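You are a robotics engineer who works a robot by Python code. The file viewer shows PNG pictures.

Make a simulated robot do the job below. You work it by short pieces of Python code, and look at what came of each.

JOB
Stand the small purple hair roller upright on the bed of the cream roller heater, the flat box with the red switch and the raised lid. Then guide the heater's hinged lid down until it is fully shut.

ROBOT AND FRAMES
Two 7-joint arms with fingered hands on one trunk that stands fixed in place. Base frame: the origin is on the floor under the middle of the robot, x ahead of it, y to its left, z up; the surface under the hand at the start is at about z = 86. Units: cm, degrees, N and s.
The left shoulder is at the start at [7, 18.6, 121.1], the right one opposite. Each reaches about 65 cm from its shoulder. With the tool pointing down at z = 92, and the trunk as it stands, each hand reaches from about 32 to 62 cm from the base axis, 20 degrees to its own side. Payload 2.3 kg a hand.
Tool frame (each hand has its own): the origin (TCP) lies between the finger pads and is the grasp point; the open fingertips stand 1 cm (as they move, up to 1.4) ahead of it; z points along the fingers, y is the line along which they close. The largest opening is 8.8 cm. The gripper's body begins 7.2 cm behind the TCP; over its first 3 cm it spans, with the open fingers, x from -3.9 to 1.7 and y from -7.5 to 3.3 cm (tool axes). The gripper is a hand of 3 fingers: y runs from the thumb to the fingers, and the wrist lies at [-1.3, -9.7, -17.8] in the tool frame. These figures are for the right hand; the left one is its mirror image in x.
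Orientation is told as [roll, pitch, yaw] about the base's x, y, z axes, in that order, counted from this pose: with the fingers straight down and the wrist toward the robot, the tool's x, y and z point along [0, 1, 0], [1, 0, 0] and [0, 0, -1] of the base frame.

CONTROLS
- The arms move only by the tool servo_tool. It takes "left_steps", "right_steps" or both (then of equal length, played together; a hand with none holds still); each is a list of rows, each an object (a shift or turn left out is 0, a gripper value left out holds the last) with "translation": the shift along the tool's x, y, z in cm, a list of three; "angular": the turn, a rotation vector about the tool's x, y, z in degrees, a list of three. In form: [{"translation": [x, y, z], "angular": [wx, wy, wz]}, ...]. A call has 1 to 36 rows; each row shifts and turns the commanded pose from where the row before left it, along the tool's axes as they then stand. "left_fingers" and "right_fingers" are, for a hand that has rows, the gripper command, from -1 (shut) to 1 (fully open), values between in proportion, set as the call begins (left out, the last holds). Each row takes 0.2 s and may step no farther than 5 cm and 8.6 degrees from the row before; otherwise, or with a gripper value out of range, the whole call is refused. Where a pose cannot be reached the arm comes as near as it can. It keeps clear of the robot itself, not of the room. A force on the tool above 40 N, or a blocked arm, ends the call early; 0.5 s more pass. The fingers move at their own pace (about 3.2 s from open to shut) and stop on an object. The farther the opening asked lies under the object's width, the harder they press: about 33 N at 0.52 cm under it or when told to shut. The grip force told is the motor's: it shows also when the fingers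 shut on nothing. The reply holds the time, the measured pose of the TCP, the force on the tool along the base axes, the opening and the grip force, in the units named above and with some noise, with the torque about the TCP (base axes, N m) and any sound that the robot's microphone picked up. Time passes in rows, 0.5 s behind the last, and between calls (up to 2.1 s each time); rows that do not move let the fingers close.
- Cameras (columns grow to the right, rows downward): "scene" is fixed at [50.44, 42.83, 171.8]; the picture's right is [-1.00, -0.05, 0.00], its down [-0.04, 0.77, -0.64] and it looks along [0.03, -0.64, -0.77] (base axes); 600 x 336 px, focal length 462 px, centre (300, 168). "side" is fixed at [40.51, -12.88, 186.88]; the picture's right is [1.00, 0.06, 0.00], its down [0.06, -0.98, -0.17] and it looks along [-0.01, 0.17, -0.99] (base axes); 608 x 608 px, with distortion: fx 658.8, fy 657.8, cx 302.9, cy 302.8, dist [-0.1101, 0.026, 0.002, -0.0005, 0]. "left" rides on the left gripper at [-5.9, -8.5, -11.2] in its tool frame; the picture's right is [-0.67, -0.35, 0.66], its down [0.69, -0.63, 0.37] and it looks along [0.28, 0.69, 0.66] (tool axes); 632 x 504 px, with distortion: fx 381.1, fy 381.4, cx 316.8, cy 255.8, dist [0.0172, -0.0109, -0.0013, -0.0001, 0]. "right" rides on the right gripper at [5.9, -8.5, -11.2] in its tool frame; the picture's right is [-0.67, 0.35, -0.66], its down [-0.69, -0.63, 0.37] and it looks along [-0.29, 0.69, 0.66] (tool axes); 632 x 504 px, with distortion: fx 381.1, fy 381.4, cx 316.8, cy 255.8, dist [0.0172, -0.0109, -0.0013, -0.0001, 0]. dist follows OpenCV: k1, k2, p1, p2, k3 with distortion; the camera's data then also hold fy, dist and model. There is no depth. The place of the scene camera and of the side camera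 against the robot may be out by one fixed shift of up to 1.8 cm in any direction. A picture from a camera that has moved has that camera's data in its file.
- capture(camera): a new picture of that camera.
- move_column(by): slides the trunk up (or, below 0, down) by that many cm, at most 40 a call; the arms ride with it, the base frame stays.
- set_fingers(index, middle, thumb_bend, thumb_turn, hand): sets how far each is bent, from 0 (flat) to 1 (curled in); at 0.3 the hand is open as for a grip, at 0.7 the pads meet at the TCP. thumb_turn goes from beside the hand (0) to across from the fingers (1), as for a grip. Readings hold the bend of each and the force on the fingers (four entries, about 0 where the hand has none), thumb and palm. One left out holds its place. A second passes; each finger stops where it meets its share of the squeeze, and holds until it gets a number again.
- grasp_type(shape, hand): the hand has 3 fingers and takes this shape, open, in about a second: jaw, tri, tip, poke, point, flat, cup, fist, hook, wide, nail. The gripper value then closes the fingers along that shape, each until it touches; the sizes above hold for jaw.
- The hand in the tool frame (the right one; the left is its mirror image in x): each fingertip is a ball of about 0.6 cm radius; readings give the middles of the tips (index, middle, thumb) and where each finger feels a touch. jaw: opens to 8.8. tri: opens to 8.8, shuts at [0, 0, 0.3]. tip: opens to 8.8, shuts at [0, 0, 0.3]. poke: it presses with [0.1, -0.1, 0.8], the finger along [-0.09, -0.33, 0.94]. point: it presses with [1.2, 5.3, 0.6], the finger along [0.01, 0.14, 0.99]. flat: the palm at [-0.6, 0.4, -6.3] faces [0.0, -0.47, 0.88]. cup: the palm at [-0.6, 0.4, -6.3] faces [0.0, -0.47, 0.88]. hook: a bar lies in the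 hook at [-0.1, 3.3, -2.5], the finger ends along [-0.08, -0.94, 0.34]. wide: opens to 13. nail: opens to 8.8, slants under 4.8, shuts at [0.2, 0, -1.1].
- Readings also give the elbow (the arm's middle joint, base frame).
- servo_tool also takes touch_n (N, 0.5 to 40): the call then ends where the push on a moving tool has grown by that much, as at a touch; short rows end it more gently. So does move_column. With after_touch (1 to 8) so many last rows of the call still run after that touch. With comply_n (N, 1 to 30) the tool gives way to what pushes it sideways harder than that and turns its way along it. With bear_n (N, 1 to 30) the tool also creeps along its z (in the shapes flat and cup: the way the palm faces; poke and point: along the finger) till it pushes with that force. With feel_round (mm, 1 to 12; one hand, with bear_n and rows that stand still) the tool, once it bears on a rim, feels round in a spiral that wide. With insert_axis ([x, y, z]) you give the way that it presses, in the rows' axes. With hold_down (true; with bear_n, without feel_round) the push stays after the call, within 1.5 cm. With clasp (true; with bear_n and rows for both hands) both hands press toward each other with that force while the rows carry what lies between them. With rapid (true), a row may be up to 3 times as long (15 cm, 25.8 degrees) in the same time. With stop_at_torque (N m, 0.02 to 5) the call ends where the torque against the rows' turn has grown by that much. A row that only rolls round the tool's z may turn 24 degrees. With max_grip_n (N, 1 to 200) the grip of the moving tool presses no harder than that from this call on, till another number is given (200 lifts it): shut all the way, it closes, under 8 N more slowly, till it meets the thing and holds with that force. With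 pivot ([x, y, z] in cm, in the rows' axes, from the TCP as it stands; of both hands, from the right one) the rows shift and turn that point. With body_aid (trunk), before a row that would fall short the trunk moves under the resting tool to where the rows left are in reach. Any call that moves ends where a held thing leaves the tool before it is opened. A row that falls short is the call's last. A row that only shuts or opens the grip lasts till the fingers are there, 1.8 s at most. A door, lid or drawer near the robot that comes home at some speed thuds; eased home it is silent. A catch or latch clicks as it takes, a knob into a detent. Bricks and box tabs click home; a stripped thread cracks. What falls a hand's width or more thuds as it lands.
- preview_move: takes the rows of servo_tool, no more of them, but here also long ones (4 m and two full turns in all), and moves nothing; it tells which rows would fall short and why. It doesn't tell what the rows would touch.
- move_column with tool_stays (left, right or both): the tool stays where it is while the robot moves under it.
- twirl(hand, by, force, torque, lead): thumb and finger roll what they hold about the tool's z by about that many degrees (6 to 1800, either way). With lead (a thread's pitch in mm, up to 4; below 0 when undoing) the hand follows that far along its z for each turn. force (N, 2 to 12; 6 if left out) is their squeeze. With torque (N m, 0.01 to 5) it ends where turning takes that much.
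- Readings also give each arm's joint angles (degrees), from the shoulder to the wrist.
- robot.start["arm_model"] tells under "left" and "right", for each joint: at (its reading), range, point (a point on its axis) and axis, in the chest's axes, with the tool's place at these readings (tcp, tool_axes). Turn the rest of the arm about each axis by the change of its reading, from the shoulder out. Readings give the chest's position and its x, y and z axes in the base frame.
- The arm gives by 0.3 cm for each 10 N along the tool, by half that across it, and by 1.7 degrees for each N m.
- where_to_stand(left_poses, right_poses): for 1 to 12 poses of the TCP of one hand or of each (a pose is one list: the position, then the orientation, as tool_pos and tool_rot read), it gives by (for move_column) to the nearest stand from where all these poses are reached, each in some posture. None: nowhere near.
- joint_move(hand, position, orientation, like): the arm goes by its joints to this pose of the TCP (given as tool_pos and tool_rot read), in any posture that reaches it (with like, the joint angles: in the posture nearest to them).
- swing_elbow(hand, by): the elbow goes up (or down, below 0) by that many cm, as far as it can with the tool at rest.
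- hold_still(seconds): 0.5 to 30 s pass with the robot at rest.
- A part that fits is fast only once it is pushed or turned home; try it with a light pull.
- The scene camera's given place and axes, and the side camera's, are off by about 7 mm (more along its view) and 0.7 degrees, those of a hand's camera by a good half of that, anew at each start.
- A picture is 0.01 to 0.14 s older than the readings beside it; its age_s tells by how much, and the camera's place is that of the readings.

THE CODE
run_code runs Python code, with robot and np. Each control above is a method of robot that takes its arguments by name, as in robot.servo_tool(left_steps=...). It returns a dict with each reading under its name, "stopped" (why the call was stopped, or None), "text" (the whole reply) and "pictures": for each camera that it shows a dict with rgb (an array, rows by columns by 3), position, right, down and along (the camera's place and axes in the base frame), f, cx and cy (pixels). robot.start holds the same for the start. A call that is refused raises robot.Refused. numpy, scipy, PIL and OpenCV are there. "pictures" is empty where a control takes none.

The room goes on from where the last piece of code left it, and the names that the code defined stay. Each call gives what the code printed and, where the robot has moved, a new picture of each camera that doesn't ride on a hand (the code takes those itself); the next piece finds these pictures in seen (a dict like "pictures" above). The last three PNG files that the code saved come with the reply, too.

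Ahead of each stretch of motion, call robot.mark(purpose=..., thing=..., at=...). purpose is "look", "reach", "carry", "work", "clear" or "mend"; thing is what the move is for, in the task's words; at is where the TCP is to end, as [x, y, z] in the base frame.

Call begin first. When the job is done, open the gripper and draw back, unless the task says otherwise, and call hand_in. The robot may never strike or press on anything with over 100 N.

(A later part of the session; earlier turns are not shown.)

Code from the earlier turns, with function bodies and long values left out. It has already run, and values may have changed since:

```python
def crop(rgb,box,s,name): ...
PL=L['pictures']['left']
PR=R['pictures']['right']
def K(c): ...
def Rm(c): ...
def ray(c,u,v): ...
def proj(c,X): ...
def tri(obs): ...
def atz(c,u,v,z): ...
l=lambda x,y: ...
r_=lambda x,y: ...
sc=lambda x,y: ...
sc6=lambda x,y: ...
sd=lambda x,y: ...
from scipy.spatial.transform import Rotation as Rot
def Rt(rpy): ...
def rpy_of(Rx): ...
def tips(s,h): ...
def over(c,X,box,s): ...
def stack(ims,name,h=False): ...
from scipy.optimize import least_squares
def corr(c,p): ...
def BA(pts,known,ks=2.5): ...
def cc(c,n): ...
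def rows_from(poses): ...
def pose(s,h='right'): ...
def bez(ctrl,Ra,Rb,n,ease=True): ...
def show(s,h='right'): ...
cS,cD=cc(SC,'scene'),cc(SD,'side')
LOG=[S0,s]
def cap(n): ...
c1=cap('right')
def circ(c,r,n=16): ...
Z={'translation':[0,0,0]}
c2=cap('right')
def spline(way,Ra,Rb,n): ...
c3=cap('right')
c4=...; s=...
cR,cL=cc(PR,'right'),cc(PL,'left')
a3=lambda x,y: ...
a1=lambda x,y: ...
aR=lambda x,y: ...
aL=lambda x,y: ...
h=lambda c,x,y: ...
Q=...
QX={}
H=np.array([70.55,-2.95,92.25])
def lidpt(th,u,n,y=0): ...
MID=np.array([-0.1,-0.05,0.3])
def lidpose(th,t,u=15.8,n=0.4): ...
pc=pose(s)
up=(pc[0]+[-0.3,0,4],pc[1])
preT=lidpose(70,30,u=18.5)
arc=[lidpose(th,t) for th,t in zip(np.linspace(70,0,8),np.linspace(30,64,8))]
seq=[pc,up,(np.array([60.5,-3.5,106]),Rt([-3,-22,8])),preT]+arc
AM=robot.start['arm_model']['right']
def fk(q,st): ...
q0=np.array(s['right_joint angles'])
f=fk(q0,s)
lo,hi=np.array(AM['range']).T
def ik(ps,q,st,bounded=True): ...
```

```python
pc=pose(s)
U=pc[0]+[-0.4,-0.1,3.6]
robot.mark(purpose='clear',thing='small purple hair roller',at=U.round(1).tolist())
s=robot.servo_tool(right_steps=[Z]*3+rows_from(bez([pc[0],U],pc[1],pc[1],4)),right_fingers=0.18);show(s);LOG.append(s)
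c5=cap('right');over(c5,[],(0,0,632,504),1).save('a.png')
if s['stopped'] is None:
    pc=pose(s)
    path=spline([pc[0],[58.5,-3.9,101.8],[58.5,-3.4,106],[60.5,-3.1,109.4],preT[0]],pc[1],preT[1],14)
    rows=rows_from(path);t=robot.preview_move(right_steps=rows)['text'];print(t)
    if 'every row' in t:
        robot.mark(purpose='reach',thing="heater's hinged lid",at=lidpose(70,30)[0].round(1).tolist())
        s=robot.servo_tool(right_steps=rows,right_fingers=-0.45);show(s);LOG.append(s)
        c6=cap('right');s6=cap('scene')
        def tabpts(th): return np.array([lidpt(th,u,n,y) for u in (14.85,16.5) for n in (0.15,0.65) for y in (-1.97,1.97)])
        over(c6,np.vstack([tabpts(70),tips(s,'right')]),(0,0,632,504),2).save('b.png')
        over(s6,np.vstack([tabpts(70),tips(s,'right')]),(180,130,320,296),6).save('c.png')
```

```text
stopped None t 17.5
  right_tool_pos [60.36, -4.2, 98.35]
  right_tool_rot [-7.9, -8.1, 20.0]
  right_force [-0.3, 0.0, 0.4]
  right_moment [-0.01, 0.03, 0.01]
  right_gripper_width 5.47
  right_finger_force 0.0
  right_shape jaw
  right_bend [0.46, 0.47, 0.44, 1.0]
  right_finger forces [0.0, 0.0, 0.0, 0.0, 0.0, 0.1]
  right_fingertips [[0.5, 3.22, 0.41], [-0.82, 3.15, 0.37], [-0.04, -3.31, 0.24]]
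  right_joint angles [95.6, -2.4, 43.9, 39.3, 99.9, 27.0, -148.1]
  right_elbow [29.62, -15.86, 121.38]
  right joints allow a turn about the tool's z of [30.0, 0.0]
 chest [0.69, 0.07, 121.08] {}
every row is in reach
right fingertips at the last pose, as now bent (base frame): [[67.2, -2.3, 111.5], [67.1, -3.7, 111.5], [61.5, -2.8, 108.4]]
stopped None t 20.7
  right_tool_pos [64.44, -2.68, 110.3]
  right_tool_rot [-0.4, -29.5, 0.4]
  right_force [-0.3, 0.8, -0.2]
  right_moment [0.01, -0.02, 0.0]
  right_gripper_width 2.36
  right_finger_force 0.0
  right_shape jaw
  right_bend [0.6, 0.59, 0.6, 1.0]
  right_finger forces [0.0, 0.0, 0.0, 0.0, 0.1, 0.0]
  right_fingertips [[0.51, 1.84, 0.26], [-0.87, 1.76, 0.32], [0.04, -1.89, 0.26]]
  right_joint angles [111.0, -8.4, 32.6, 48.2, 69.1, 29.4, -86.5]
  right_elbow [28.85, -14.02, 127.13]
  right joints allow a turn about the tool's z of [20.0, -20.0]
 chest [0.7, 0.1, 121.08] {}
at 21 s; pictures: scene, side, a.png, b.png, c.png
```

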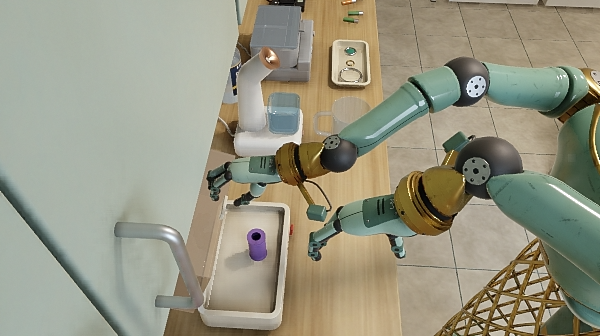

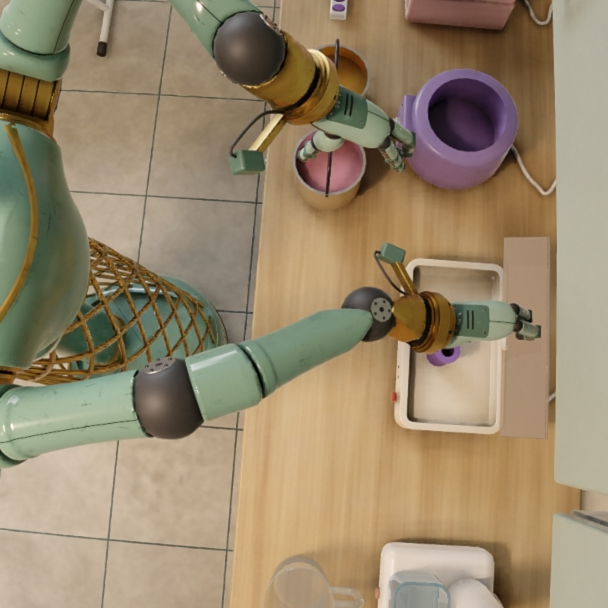

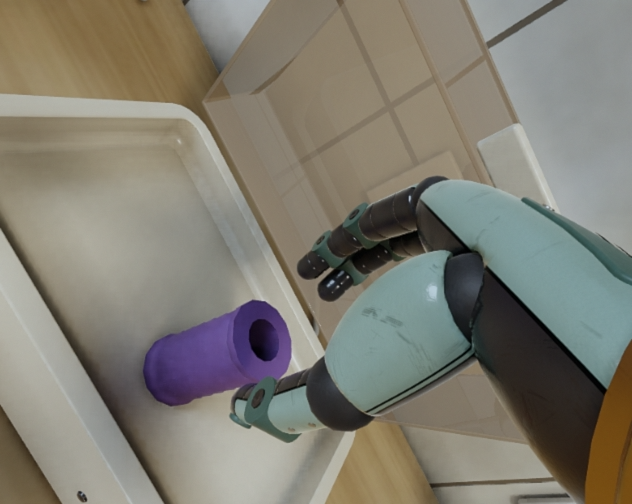

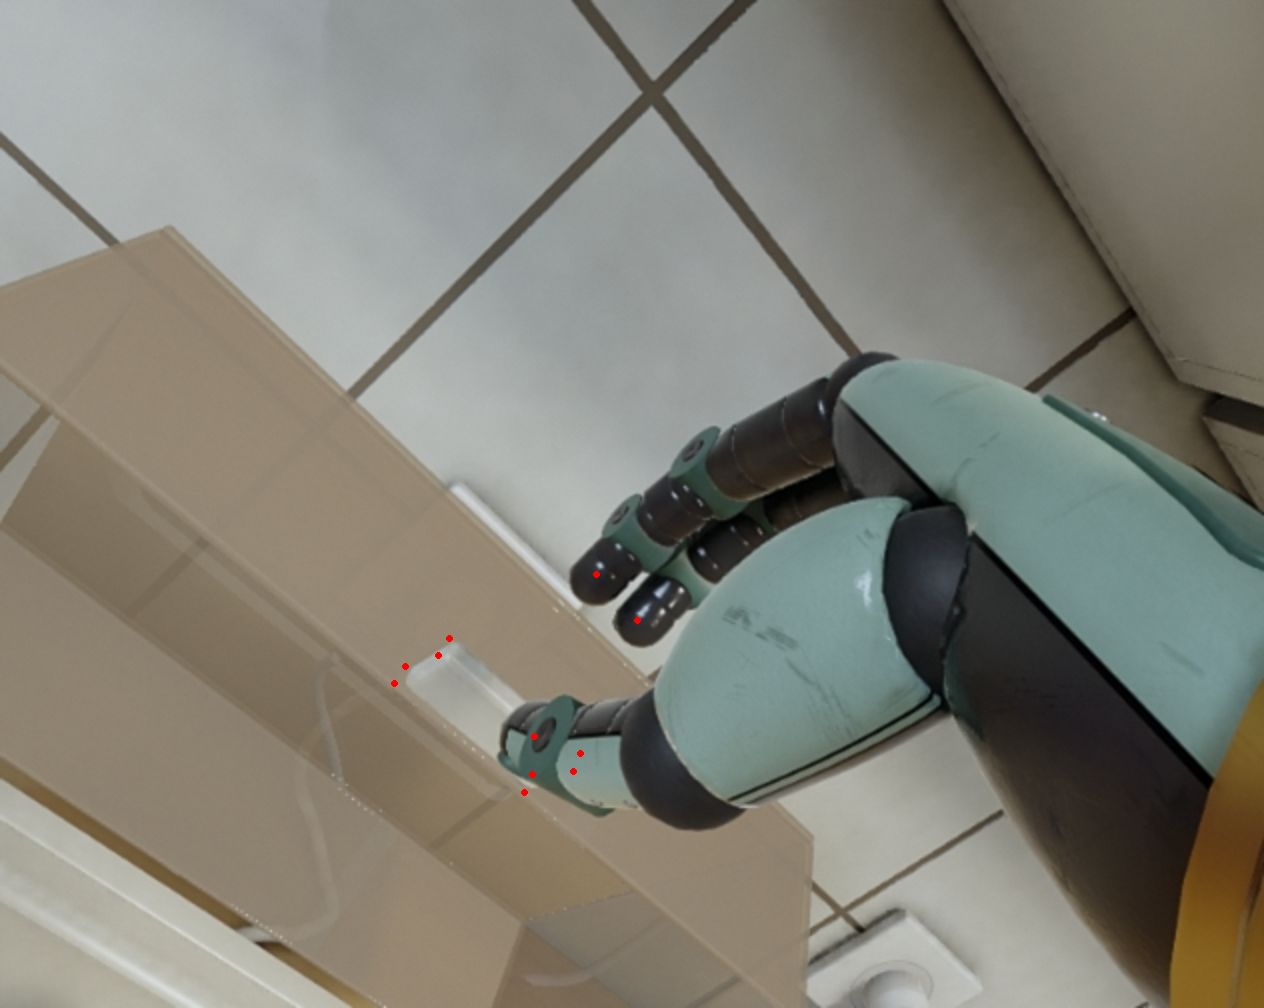

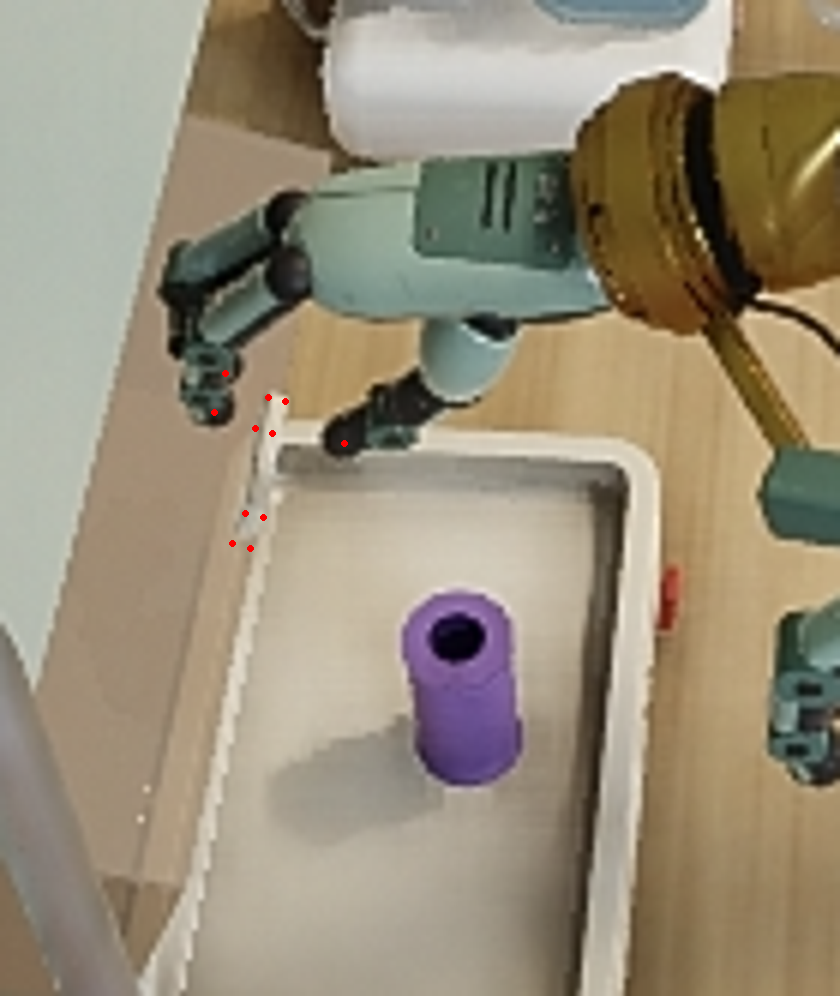

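```python
for k,o in {'root':[a3(158,318),(c5,476,142),h(c6,402,682),h(c4,1170,190)],'tip top':[a3(535,128),(c5,521,121),h(c6,457,639)]}.items(): print(k,*tri(o))
pc=pose(s)
g=lidpose(70,30,u=15.85,n=0.45)
s=robot.servo_tool(right_steps=rows_from(bez([pc[0],g[0]],pc[1],g[1],6)),touch_n=3);show(s);LOG.append(s)
if s['stopped'] is None:
    s=robot.servo_tool(right_steps=[Z]*2,right_fingers=-0.87,max_grip_n=4);show(s);LOG.append(s)
def lidco(X,th):
    a=np.radians(th);D=np.atleast_2d(X)-H
    return np.c_[D@[-np.cos(a),0,np.sin(a)],D@[np.sin(a),0,np.cos(a)],D[:,1]].round(2)
print(lidco(tips(s,'right'),70))
c7=cap('right');s7=cap('scene')
over(c7,np.vstack([tabpts(70),tips(s,'right')]),(180,200,440,460),4).save('b.png')
over(s7,[],(180,150,300,250),8).save('c.png')
```

```text
root [ 65.68  -1.04 106.34] [[-1.3, -1.9], [0.6, 0.6], [-1.1, -0.5], [1.8, 2.4]]
tip top [ 65.66  -1.09 107.98] [[-0.5, 0.3], [1.4, 0.4], [-1.0, -0.3]]
stopped None t 22.4
  right_tool_pos [65.65, -2.83, 107.76]
  right_tool_rot [0.1, -30.5, -0.2]
  right_force [1.1, 0.4, 0.4]
  right_moment [0.01, 0.02, -0.04]
  right_gripper_width 2.36
  right_finger_force 0.1
  right_shape jaw
  right_bend [0.6, 0.59, 0.6, 1.0]
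  right_finger forces [0.1, 0.0, 0.1, 0.1, 0.1, 0.1]
  right_fingertips [[0.51, 1.84, 0.26], [-0.87, 1.76, 0.32], [0.04, -1.89, 0.26]]
  right_joint angles [102.9, -10.5, 31.1, 38.2, 67.9, 27.3, -86.9]
  right_elbow [29.25, -13.53, 124.07]
  right joints allow a turn about the tool's z of [10.0, -20.0]
 chest [0.7, 0.1, 121.08] {}
stopped None t 23.8
  right_tool_pos [65.64, -2.82, 107.73]
  right_tool_rot [0.1, -30.5, -0.2]
  right_force [1.1, -0.6, 0.3]
  right_mean force [-0.22, 0.16, -0.17]
  right_moment [0.05, 0.01, -0.03]
  right_gripper_width 0.84
  right_finger_force 4.4
  right_shape jaw
  right_bend [0.7, 0.68, 0.66, 1.0]
  right_finger forces [0.9, 0.0, 0.0, 0.1, 1.2, 0.0]
  right_fingertips [[0.52, 0.73, 0.26], [-0.87, 0.91, 0.4], [-0.02, -0.91, 0.21]]
  right_touch [[0.38, 0.35, 0.22], None, [-0.07, -0.45, 0.33]]
  right_joint angles [102.8, -10.5, 31.2, 38.0, 68.0, 27.3, -87.0]
  right_elbow [29.25, -13.12, 123.88]
  right joints allow a turn about the tool's z of [10.0, -20.0]
 chest [0.69, 0.09, 121.08] {}
[[16.1   1.45  0.65]
 [16.    1.65 -0.74]
 [15.85 -0.18  0.11]]
at 24 s; pictures: scene, side, b.png, c.png
```

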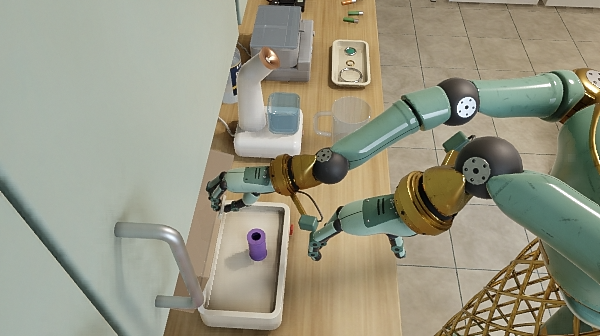

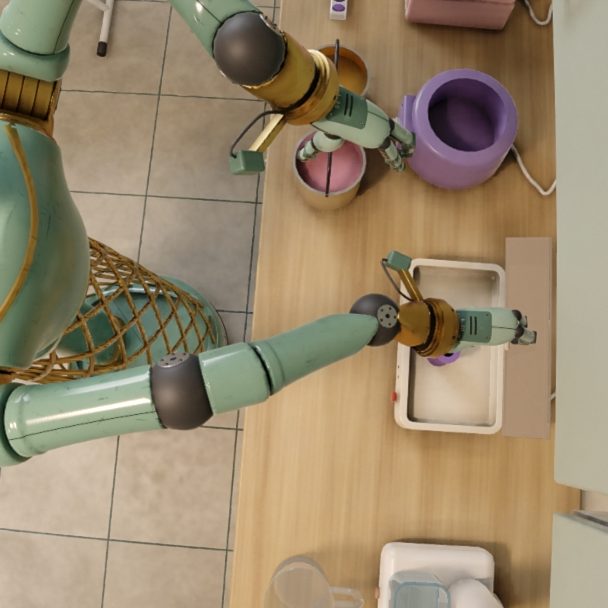

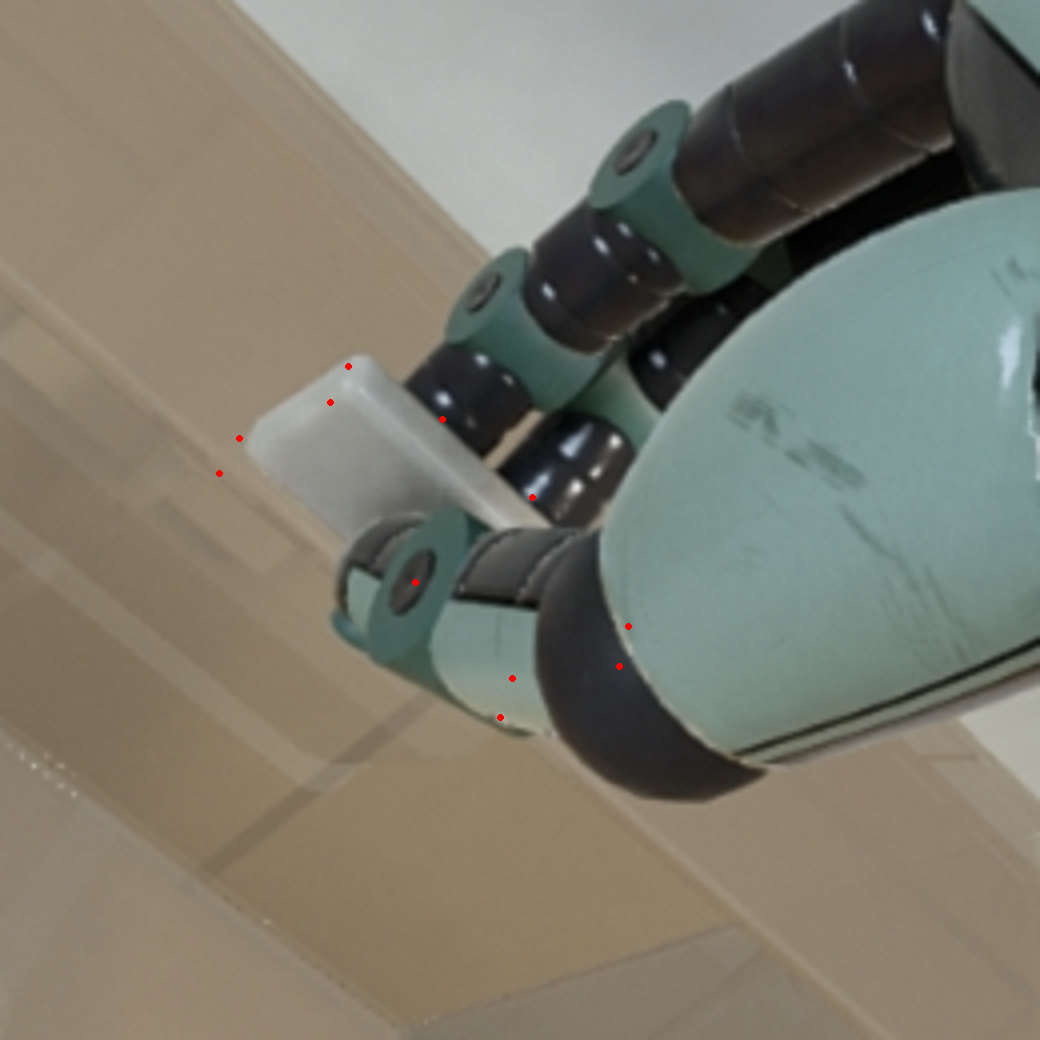

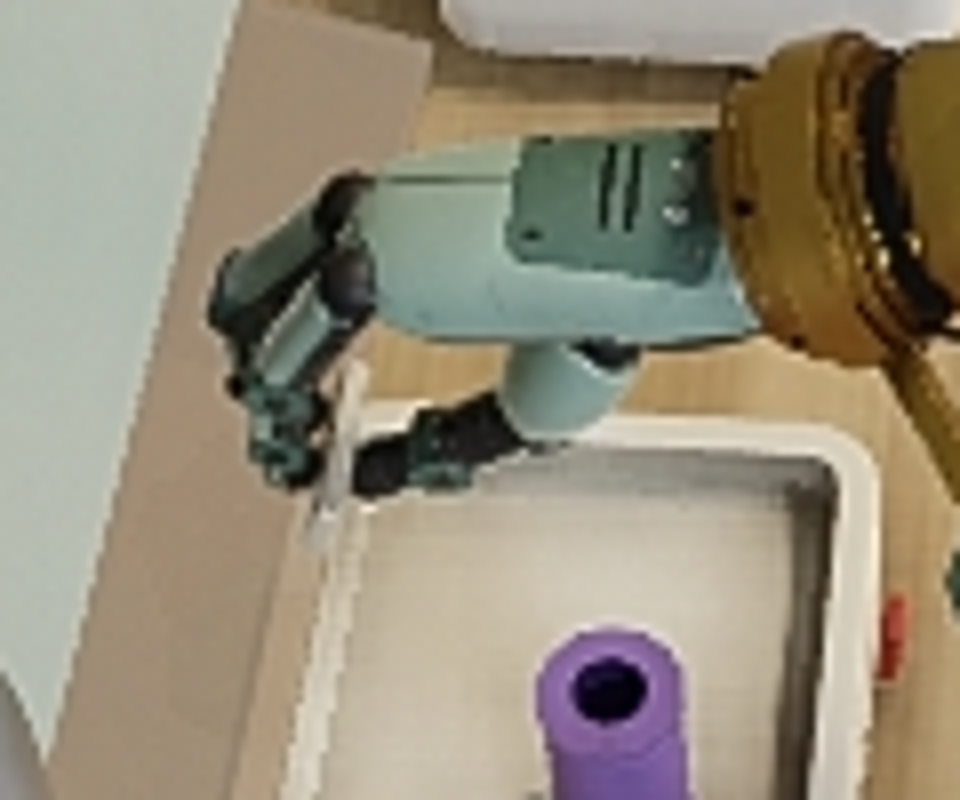

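```python
pc=pose(s)
def tt(th): return np.interp(th,[0,20,70.8],[64,59,30.5])
n=20
ths=[70.8+(20-70.8)*(0.5*x+0.5*(3*x*x-2*x**3)) for x in np.linspace(0,1,n+1)]
path=[lidpose(th,tt(th),u=15.88,n=0.4) for th in ths]
d0=pc[0]-path[0][0];print(d0)
path=[(p+d0*np.array([1-i/n,1,1-i/n]),Rx) for i,(p,Rx) in enumerate(path)]
rows=rows_from(path);t=robot.preview_move(right_steps=rows)['text'];print(t)
if 'every row' in t:
    robot.mark(purpose='work',thing="heater's hinged lid",at=lidpose(0,64)[0].round(1).tolist())
    s=robot.servo_tool(right_steps=rows);show(s);LOG.append(s)
    print(lidco(tips(s,'right'),20),path[-1][0])
    c8=cap('right');s8=cap('scene');d8=cap('side');l8=cap('left')
    over(c8,np.vstack([tabpts(20),tips(s,'right')]),(0,0,632,504),2).save('a.png')
    over(l8,np.vstack([tabpts(20),tips(s,'right')]),(380,60,632,340),4).save('b.png')
    over(s8,np.vstack([tabpts(20),tips(s,'right')]),(190,150,470,336),4).save('c.png')
```

```text
[0.04383185 0.03       0.06789092]
every row is in reach
right fingertips at the last pose, as now bent (base frame): [[55.8, -2.4, 98.5], [55.9, -3.8, 98.7], [54.8, -2.9, 97.2]]
stopped None t 28.3
  right_tool_pos [55.28, -2.93, 98.25]
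  right_tool_rot [0.7, -59.1, -0.6]
  right_force [0.7, 0.9, 0.0]
  right_moment [0.01, 0.0, 0.03]
  right_gripper_width 0.4
  right_finger_force 1.2
  right_shape jaw
  right_bend [0.68, 0.69, 0.68, 1.0]
  right_finger forces [1.0, 0.5, 0.0, 0.0, 1.4, 0.1]
  right_fingertips [[0.52, 0.73, 0.26], [-0.81, 0.79, 0.28], [0.02, -0.91, 0.35]]
  right_touch [[0.5, 0.3, 0.44], [-0.79, 0.33, 0.4], [-0.02, -0.45, 0.15]]
  right_joint angles [87.5, -12.7, 20.4, 74.2, 8.7, 87.2, -22.4]
  right_elbow [29.11, -12.67, 117.95]
  right joints allow a turn about the tool's z of [300.0, -90.0]
 chest [0.68, 0.1, 121.03] {}
[[16.01  1.09  0.54]
 [15.98  1.13 -0.79]
 [16.23 -0.54  0.05]] [55.53309095 -2.82       98.25452671]
at 28 s; pictures: scene, side, a.png, b.png, c.png
```

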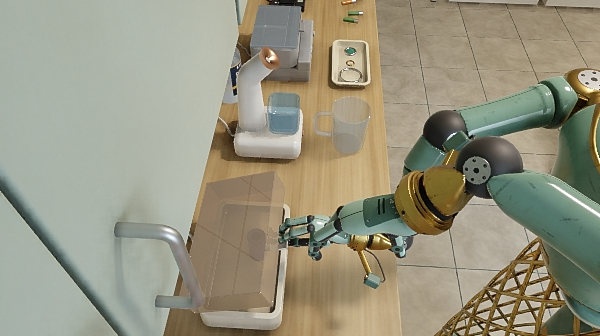

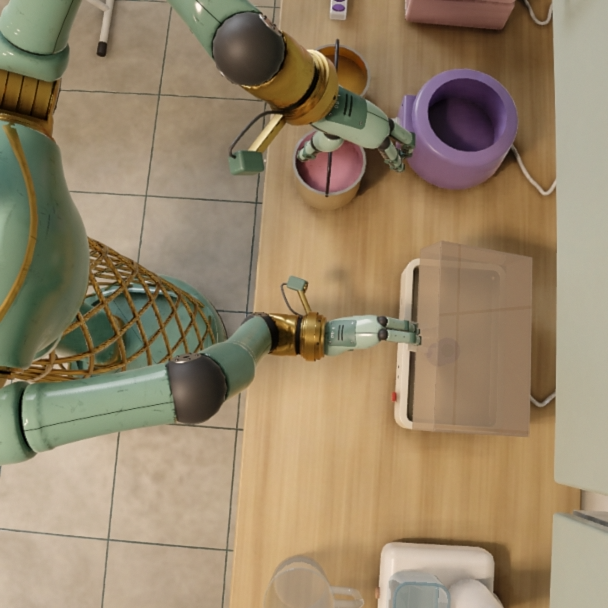

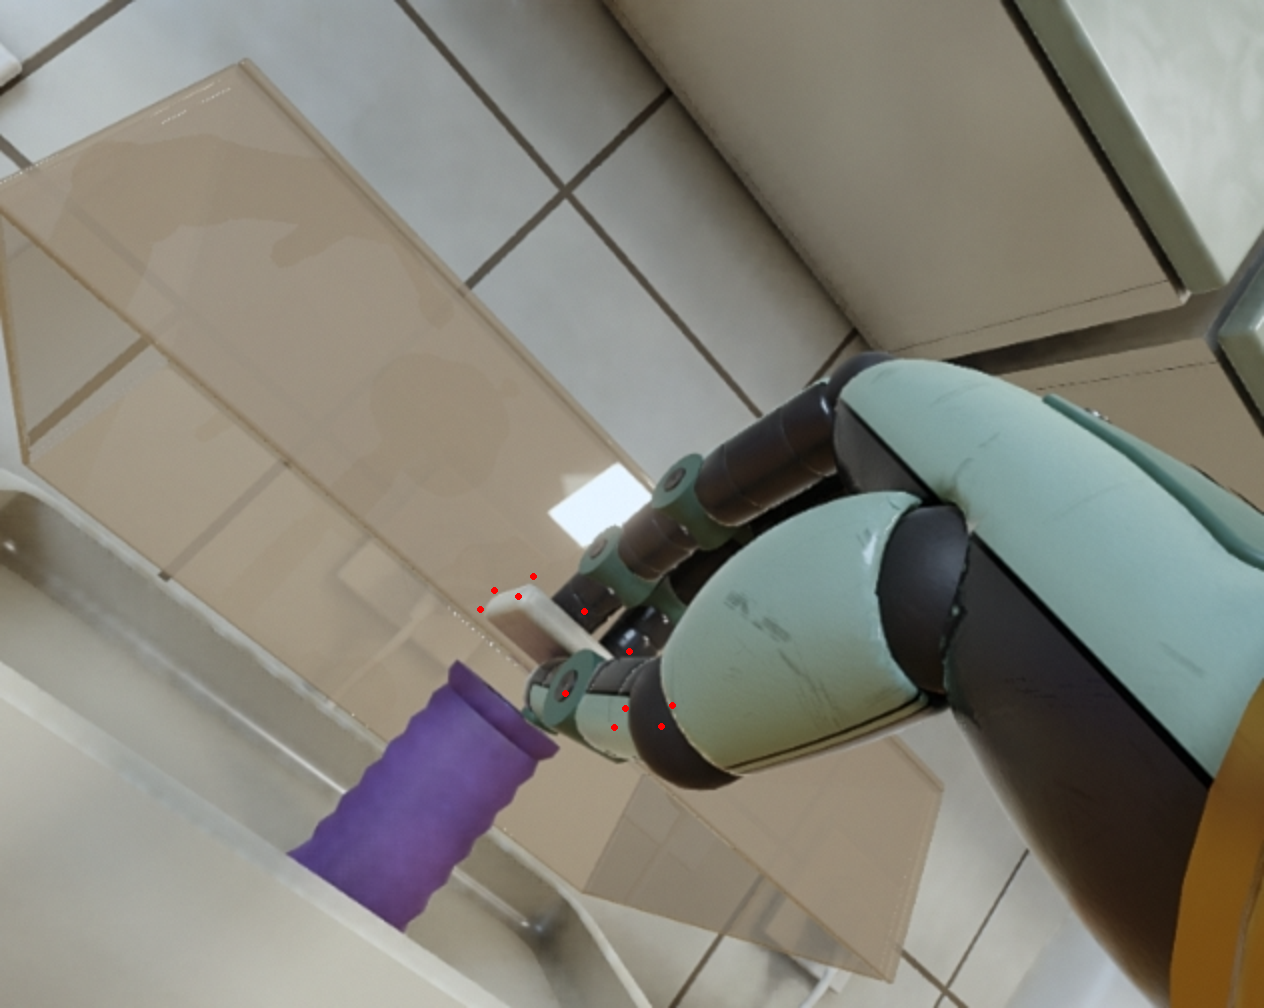

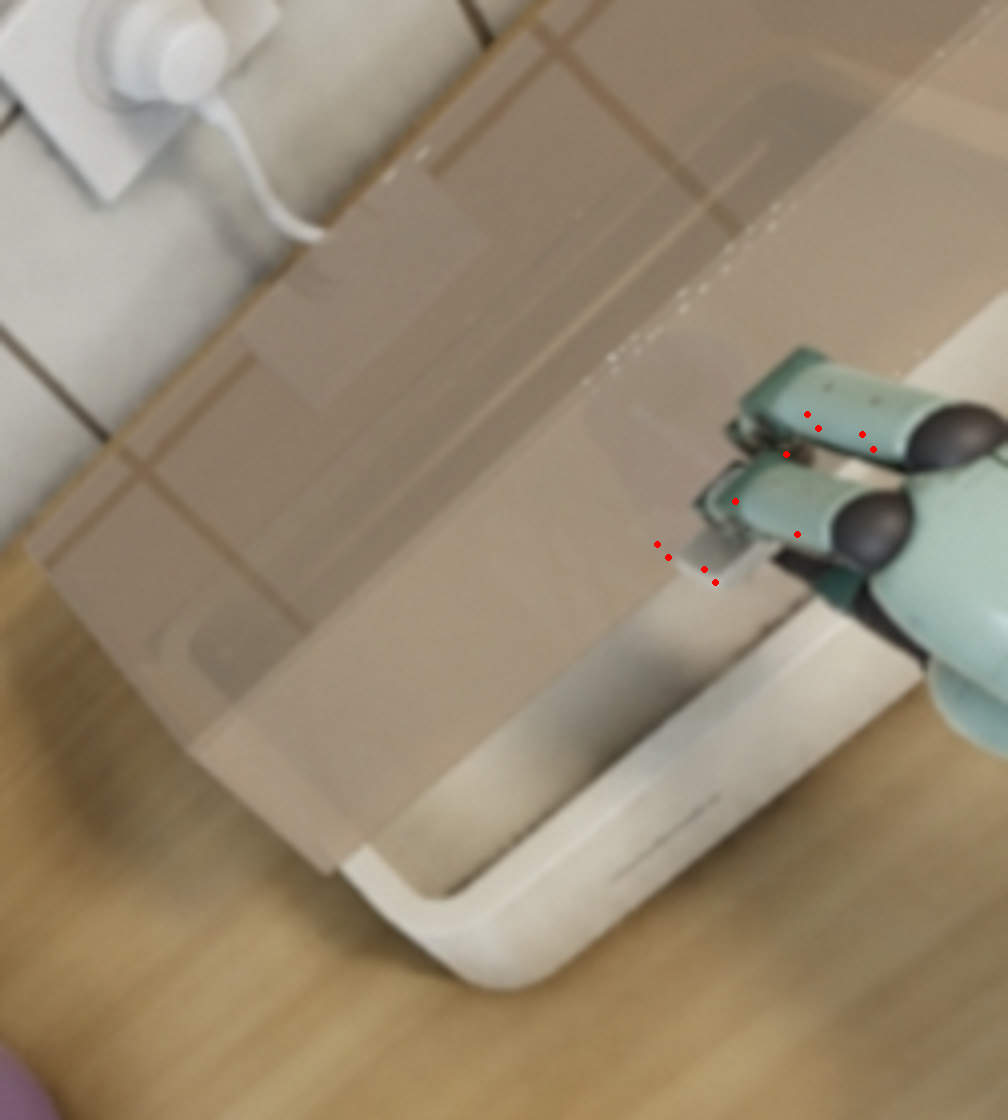

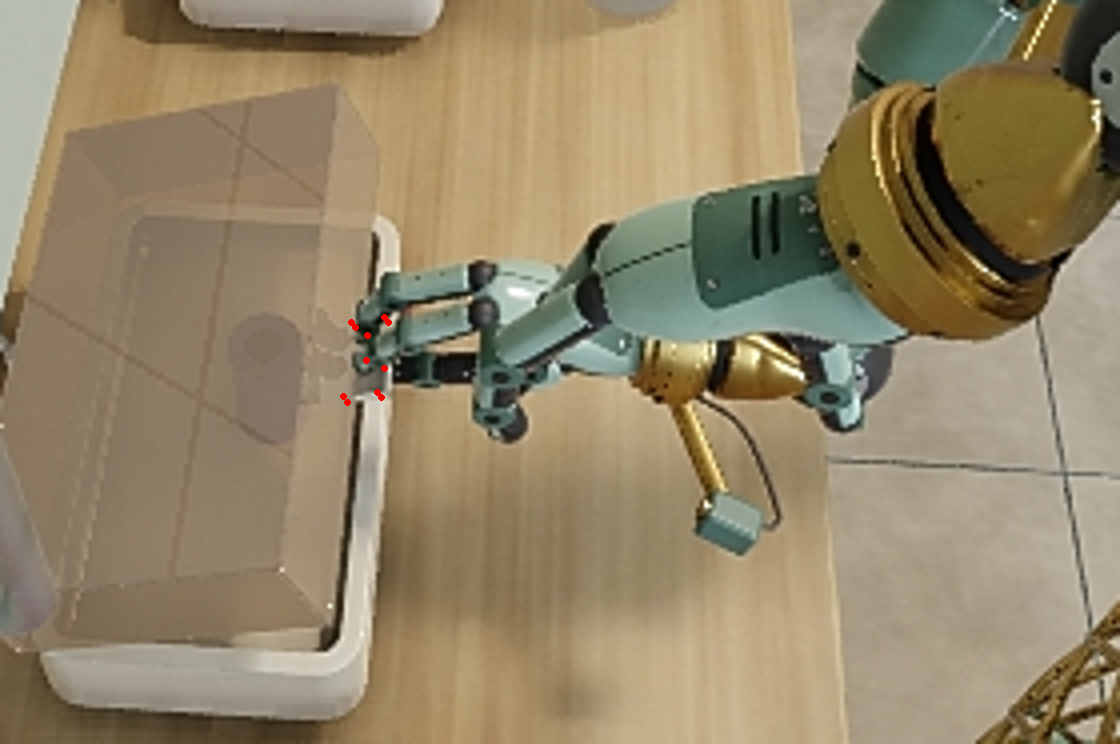

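```python
pc=pose(s)
ths=list(np.linspace(19.6,2.5,11))+list(np.arange(1.7,-3.2,-0.6))
path=[lidpose(th,np.interp(th,[2,19.6],[64.5,59]),u=16.08,n=0.4) for th in ths]
d0=pc[0]-path[0][0];print(d0)
path=[(p+d0*np.array([max(0,1-i/8),1,max(0,1-i/8)]),Rx) for i,(p,Rx) in enumerate(path)]
rows=rows_from(path);t=robot.preview_move(right_steps=rows)['text'];print(t)
if 'every row' in t:
    s=robot.servo_tool(right_steps=rows,touch_n=3);print(s['text']);LOG.append(s)
    print(len(rows),lidco(tips(s,'right'),0))
    c9=cap('right');s9=cap('scene');d9=cap('side');l9=cap('left')
    over(c9,tabpts(0),(0,0,632,504),2).save('a.png')
    over(l9,[],(380,60,632,340),4).save('b.png')
    over(s9,[],(190,150,470,336),4).save('c.png')
```

```text
[-0.0244985  -0.08        0.03174599]
every row is in reach
right fingertips at the last pose, as now bent (base frame): [[54.6, -2.4, 92.3], [54.7, -3.7, 92.4], [54.0, -2.9, 90.9]]
time_s: 31.3
left_tool_pos: [44.62, 12.25, 121.81]
left_tool_rot: [0.1, 0.3, 0.1]
left_force: [-0.2, -0.3, -0.2]
left_moment: [0.03, 0.0, 0.02]
left_gripper_width: 8.76
left_finger_force: 0.0
left_shape: jaw
left_bend: [0.3, 0.3, 0.3, 0.97]
left_finger forces: [0.0, 0.0, 0.1, 0.0, 0.0, 0.0]
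left_fingertips: [[-0.54, 4.9, 0.27], [0.91, 4.98, 0.33], [0.07, -5.01, 0.13]]
left_joint angles: [149.7, 28.0, 52.7, 93.2, 110.5, 64.4, -126.1]
left_elbow: [19.07, 27.91, 138.38]
right_tool_pos: [54.09, -2.79, 93.39]
right_tool_rot: [0.5, -64.4, -0.6]
right_force: [-2.0, -0.1, -0.5]
right_moment: [-0.01, 0.02, 0.01]
right_gripper_width: 0.46
right_finger_force: 1.3
right_shape: jaw
right_bend: [0.7, 0.68, 0.68, 1.0]
right_finger forces: [3.4, 0.1, 0.1, 0.0, 2.3, 0.1]
right_fingertips: [[0.4, 0.62, 0.33], [-1.0, 0.82, 0.28], [-0.03, -1.14, 0.29]]
right_touch: [[0.37, 0.5, 0.83], -, [0.0, -0.72, -0.08]]
right_joint angles: [68.5, -14.1, 18.0, 52.4, 1.7, 88.1, -22.4]
right_elbow: [26.74, -12.52, 110.8]
right joints allow a turn about the tool's z of: [30.0, -150.0]
trunk travel left (down, up): [-76.8, 7.2]
chest position: [0.56, 0.11, 121.06]
chest axes: [[1.0, 0.0, -0.0044], [0.0, 1.0, -0.0009], [0.0044, 0.0009, 1.0]]
stopped in row 12 (right hand): the force on the tool changed by as much as was asked; the commanded pose now lies on the row's line, as far along as the tool got
19 [[ 1.589e+01  1.560e+00  5.600e-01]
 [ 1.586e+01  1.750e+00 -8.400e-01]
 [ 1.669e+01 -1.000e-02  1.300e-01]]
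at 31 s; pictures: scene, side, a.png, b.png, c.png
```

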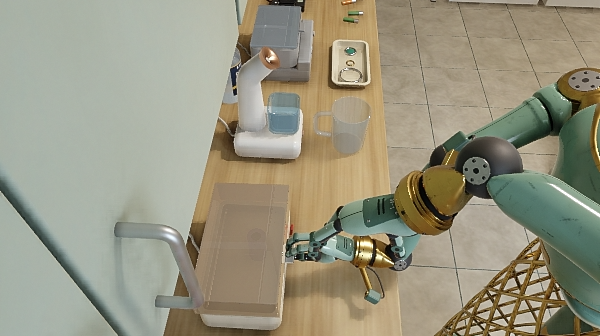

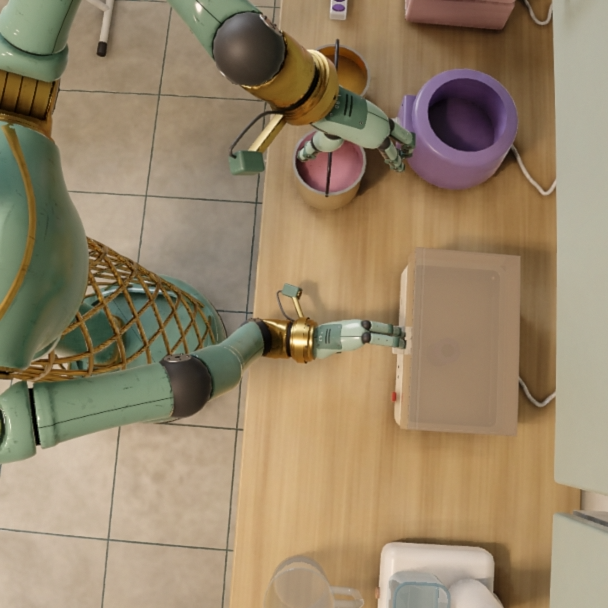

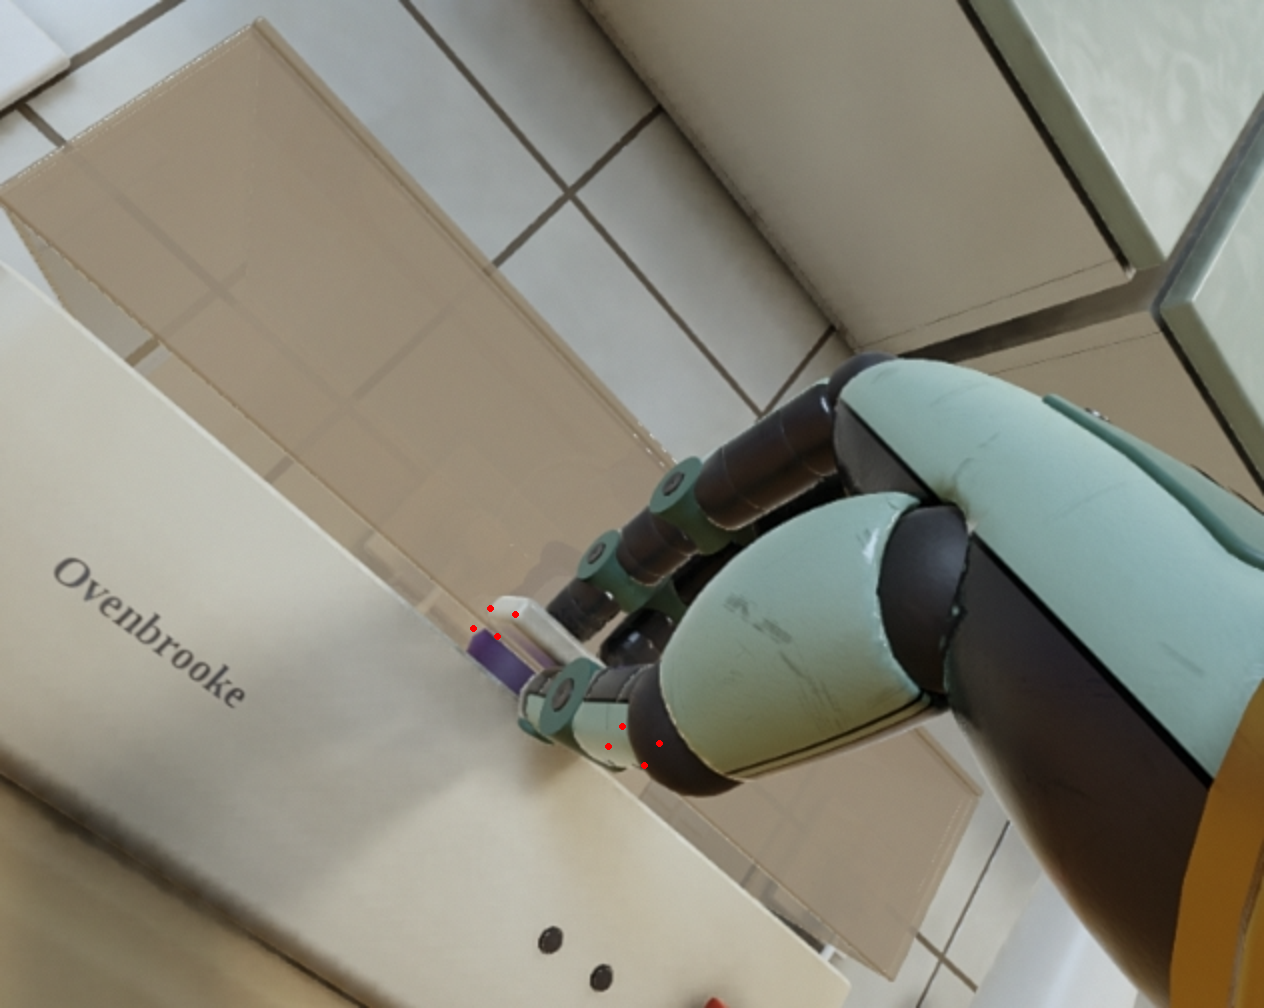

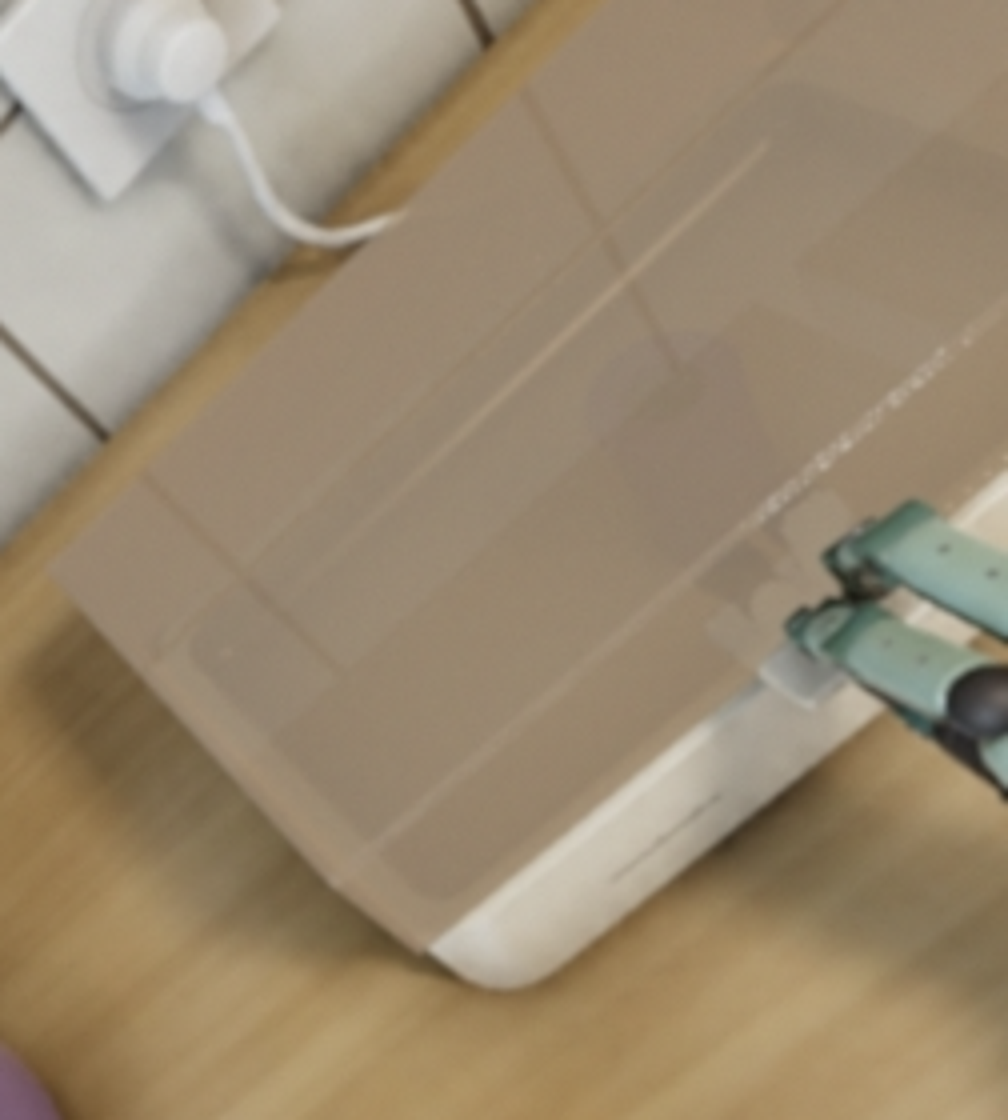

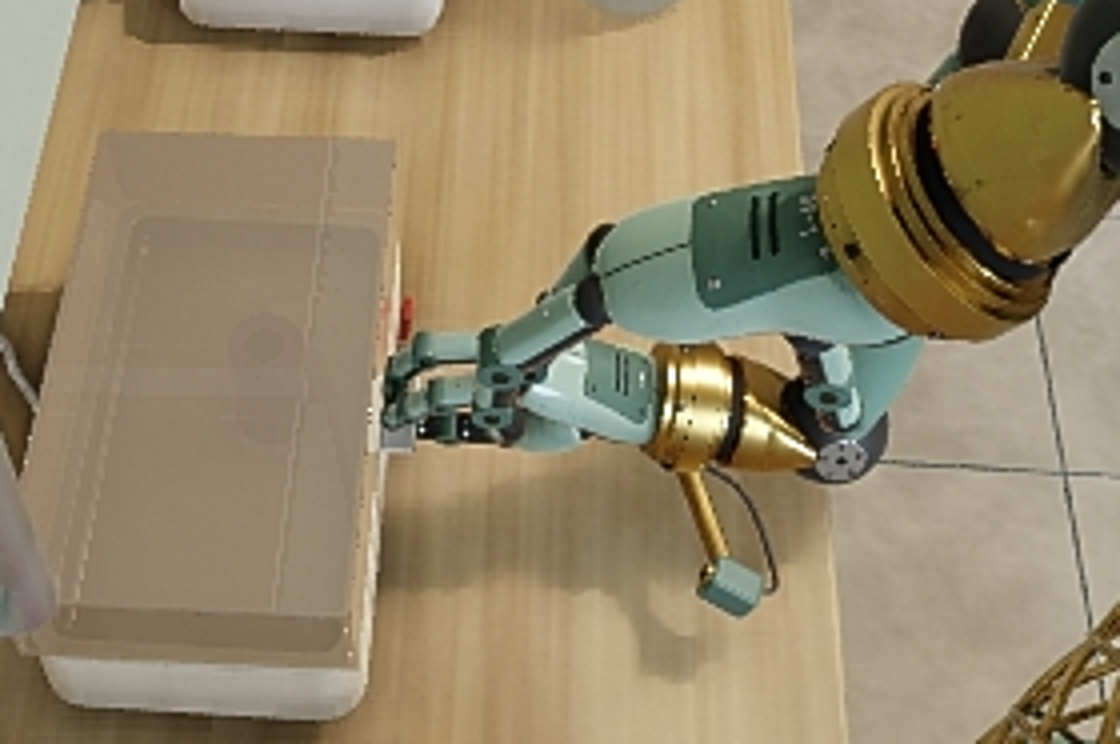

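```python
pc=pose(s)
path=[(pc[0]+[-0.06*min(i,2),0,-0.15*i],pc[1]) for i in range(11)]
s=robot.servo_tool(right_steps=rows_from(path),touch_n=4);print(s['text'][s['text'].find('right_tool_pos'):]);LOG.append(s)
np.set_printoptions(suppress=True)
print(lidco(tips(s,'right'),0))
c10=cap('right');s10=cap('scene');d10=cap('side');l10=cap('left')
over(c10,tabpts(0),(0,0,632,504),2).save('a.png')
over(l10,[],(380,60,632,340),4).save('b.png')
over(s10,[],(190,150,470,336),4).save('c.png')
```

```text
right_tool_pos: [53.98, -2.78, 92.64]
right_tool_rot: [0.5, -64.5, -0.6]
right_force: [-1.5, -1.2, 2.1]
right_moment: [0.0, -0.03, 0.02]
right_gripper_width: 0.47
right_finger_force: 0.8
right_shape: jaw
right_bend: [0.67, 0.67, 0.67, 1.0]
right_finger forces: [3.4, 0.8, 0.1, 0.0, 1.2, 0.0]
right_fingertips: [[0.52, 0.85, 0.34], [-0.95, 0.83, 0.31], [-0.04, -1.0, 0.34]]
right_touch: [[0.49, 0.58, 0.76], [-1.01, 0.4, 0.53], [0.02, -0.43, -0.07]]
right_joint angles: [65.7, -14.5, 17.3, 48.7, 1.2, 87.2, -22.3]
right_elbow: [26.04, -12.35, 110.18]
right joints allow a turn about the tool's z of: [20.0, -150.0]
trunk travel left (down, up): [-76.8, 7.2]
chest position: [0.51, 0.02, 121.0]
chest axes: [[1.0, 0.0, -0.004], [0.0, 1.0, -0.0009], [0.004, 0.0009, 1.0]]
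stopped in row 8 (right hand): the force on the tool changed by as much as was asked; the commanded pose now lies on the row's line, as far along as the tool got
[[15.9   1.01  0.69]
 [15.94  1.   -0.78]
 [16.69 -0.66  0.13]]
at 33 s; pictures: scene, side, a.png, b.png, c.png
```

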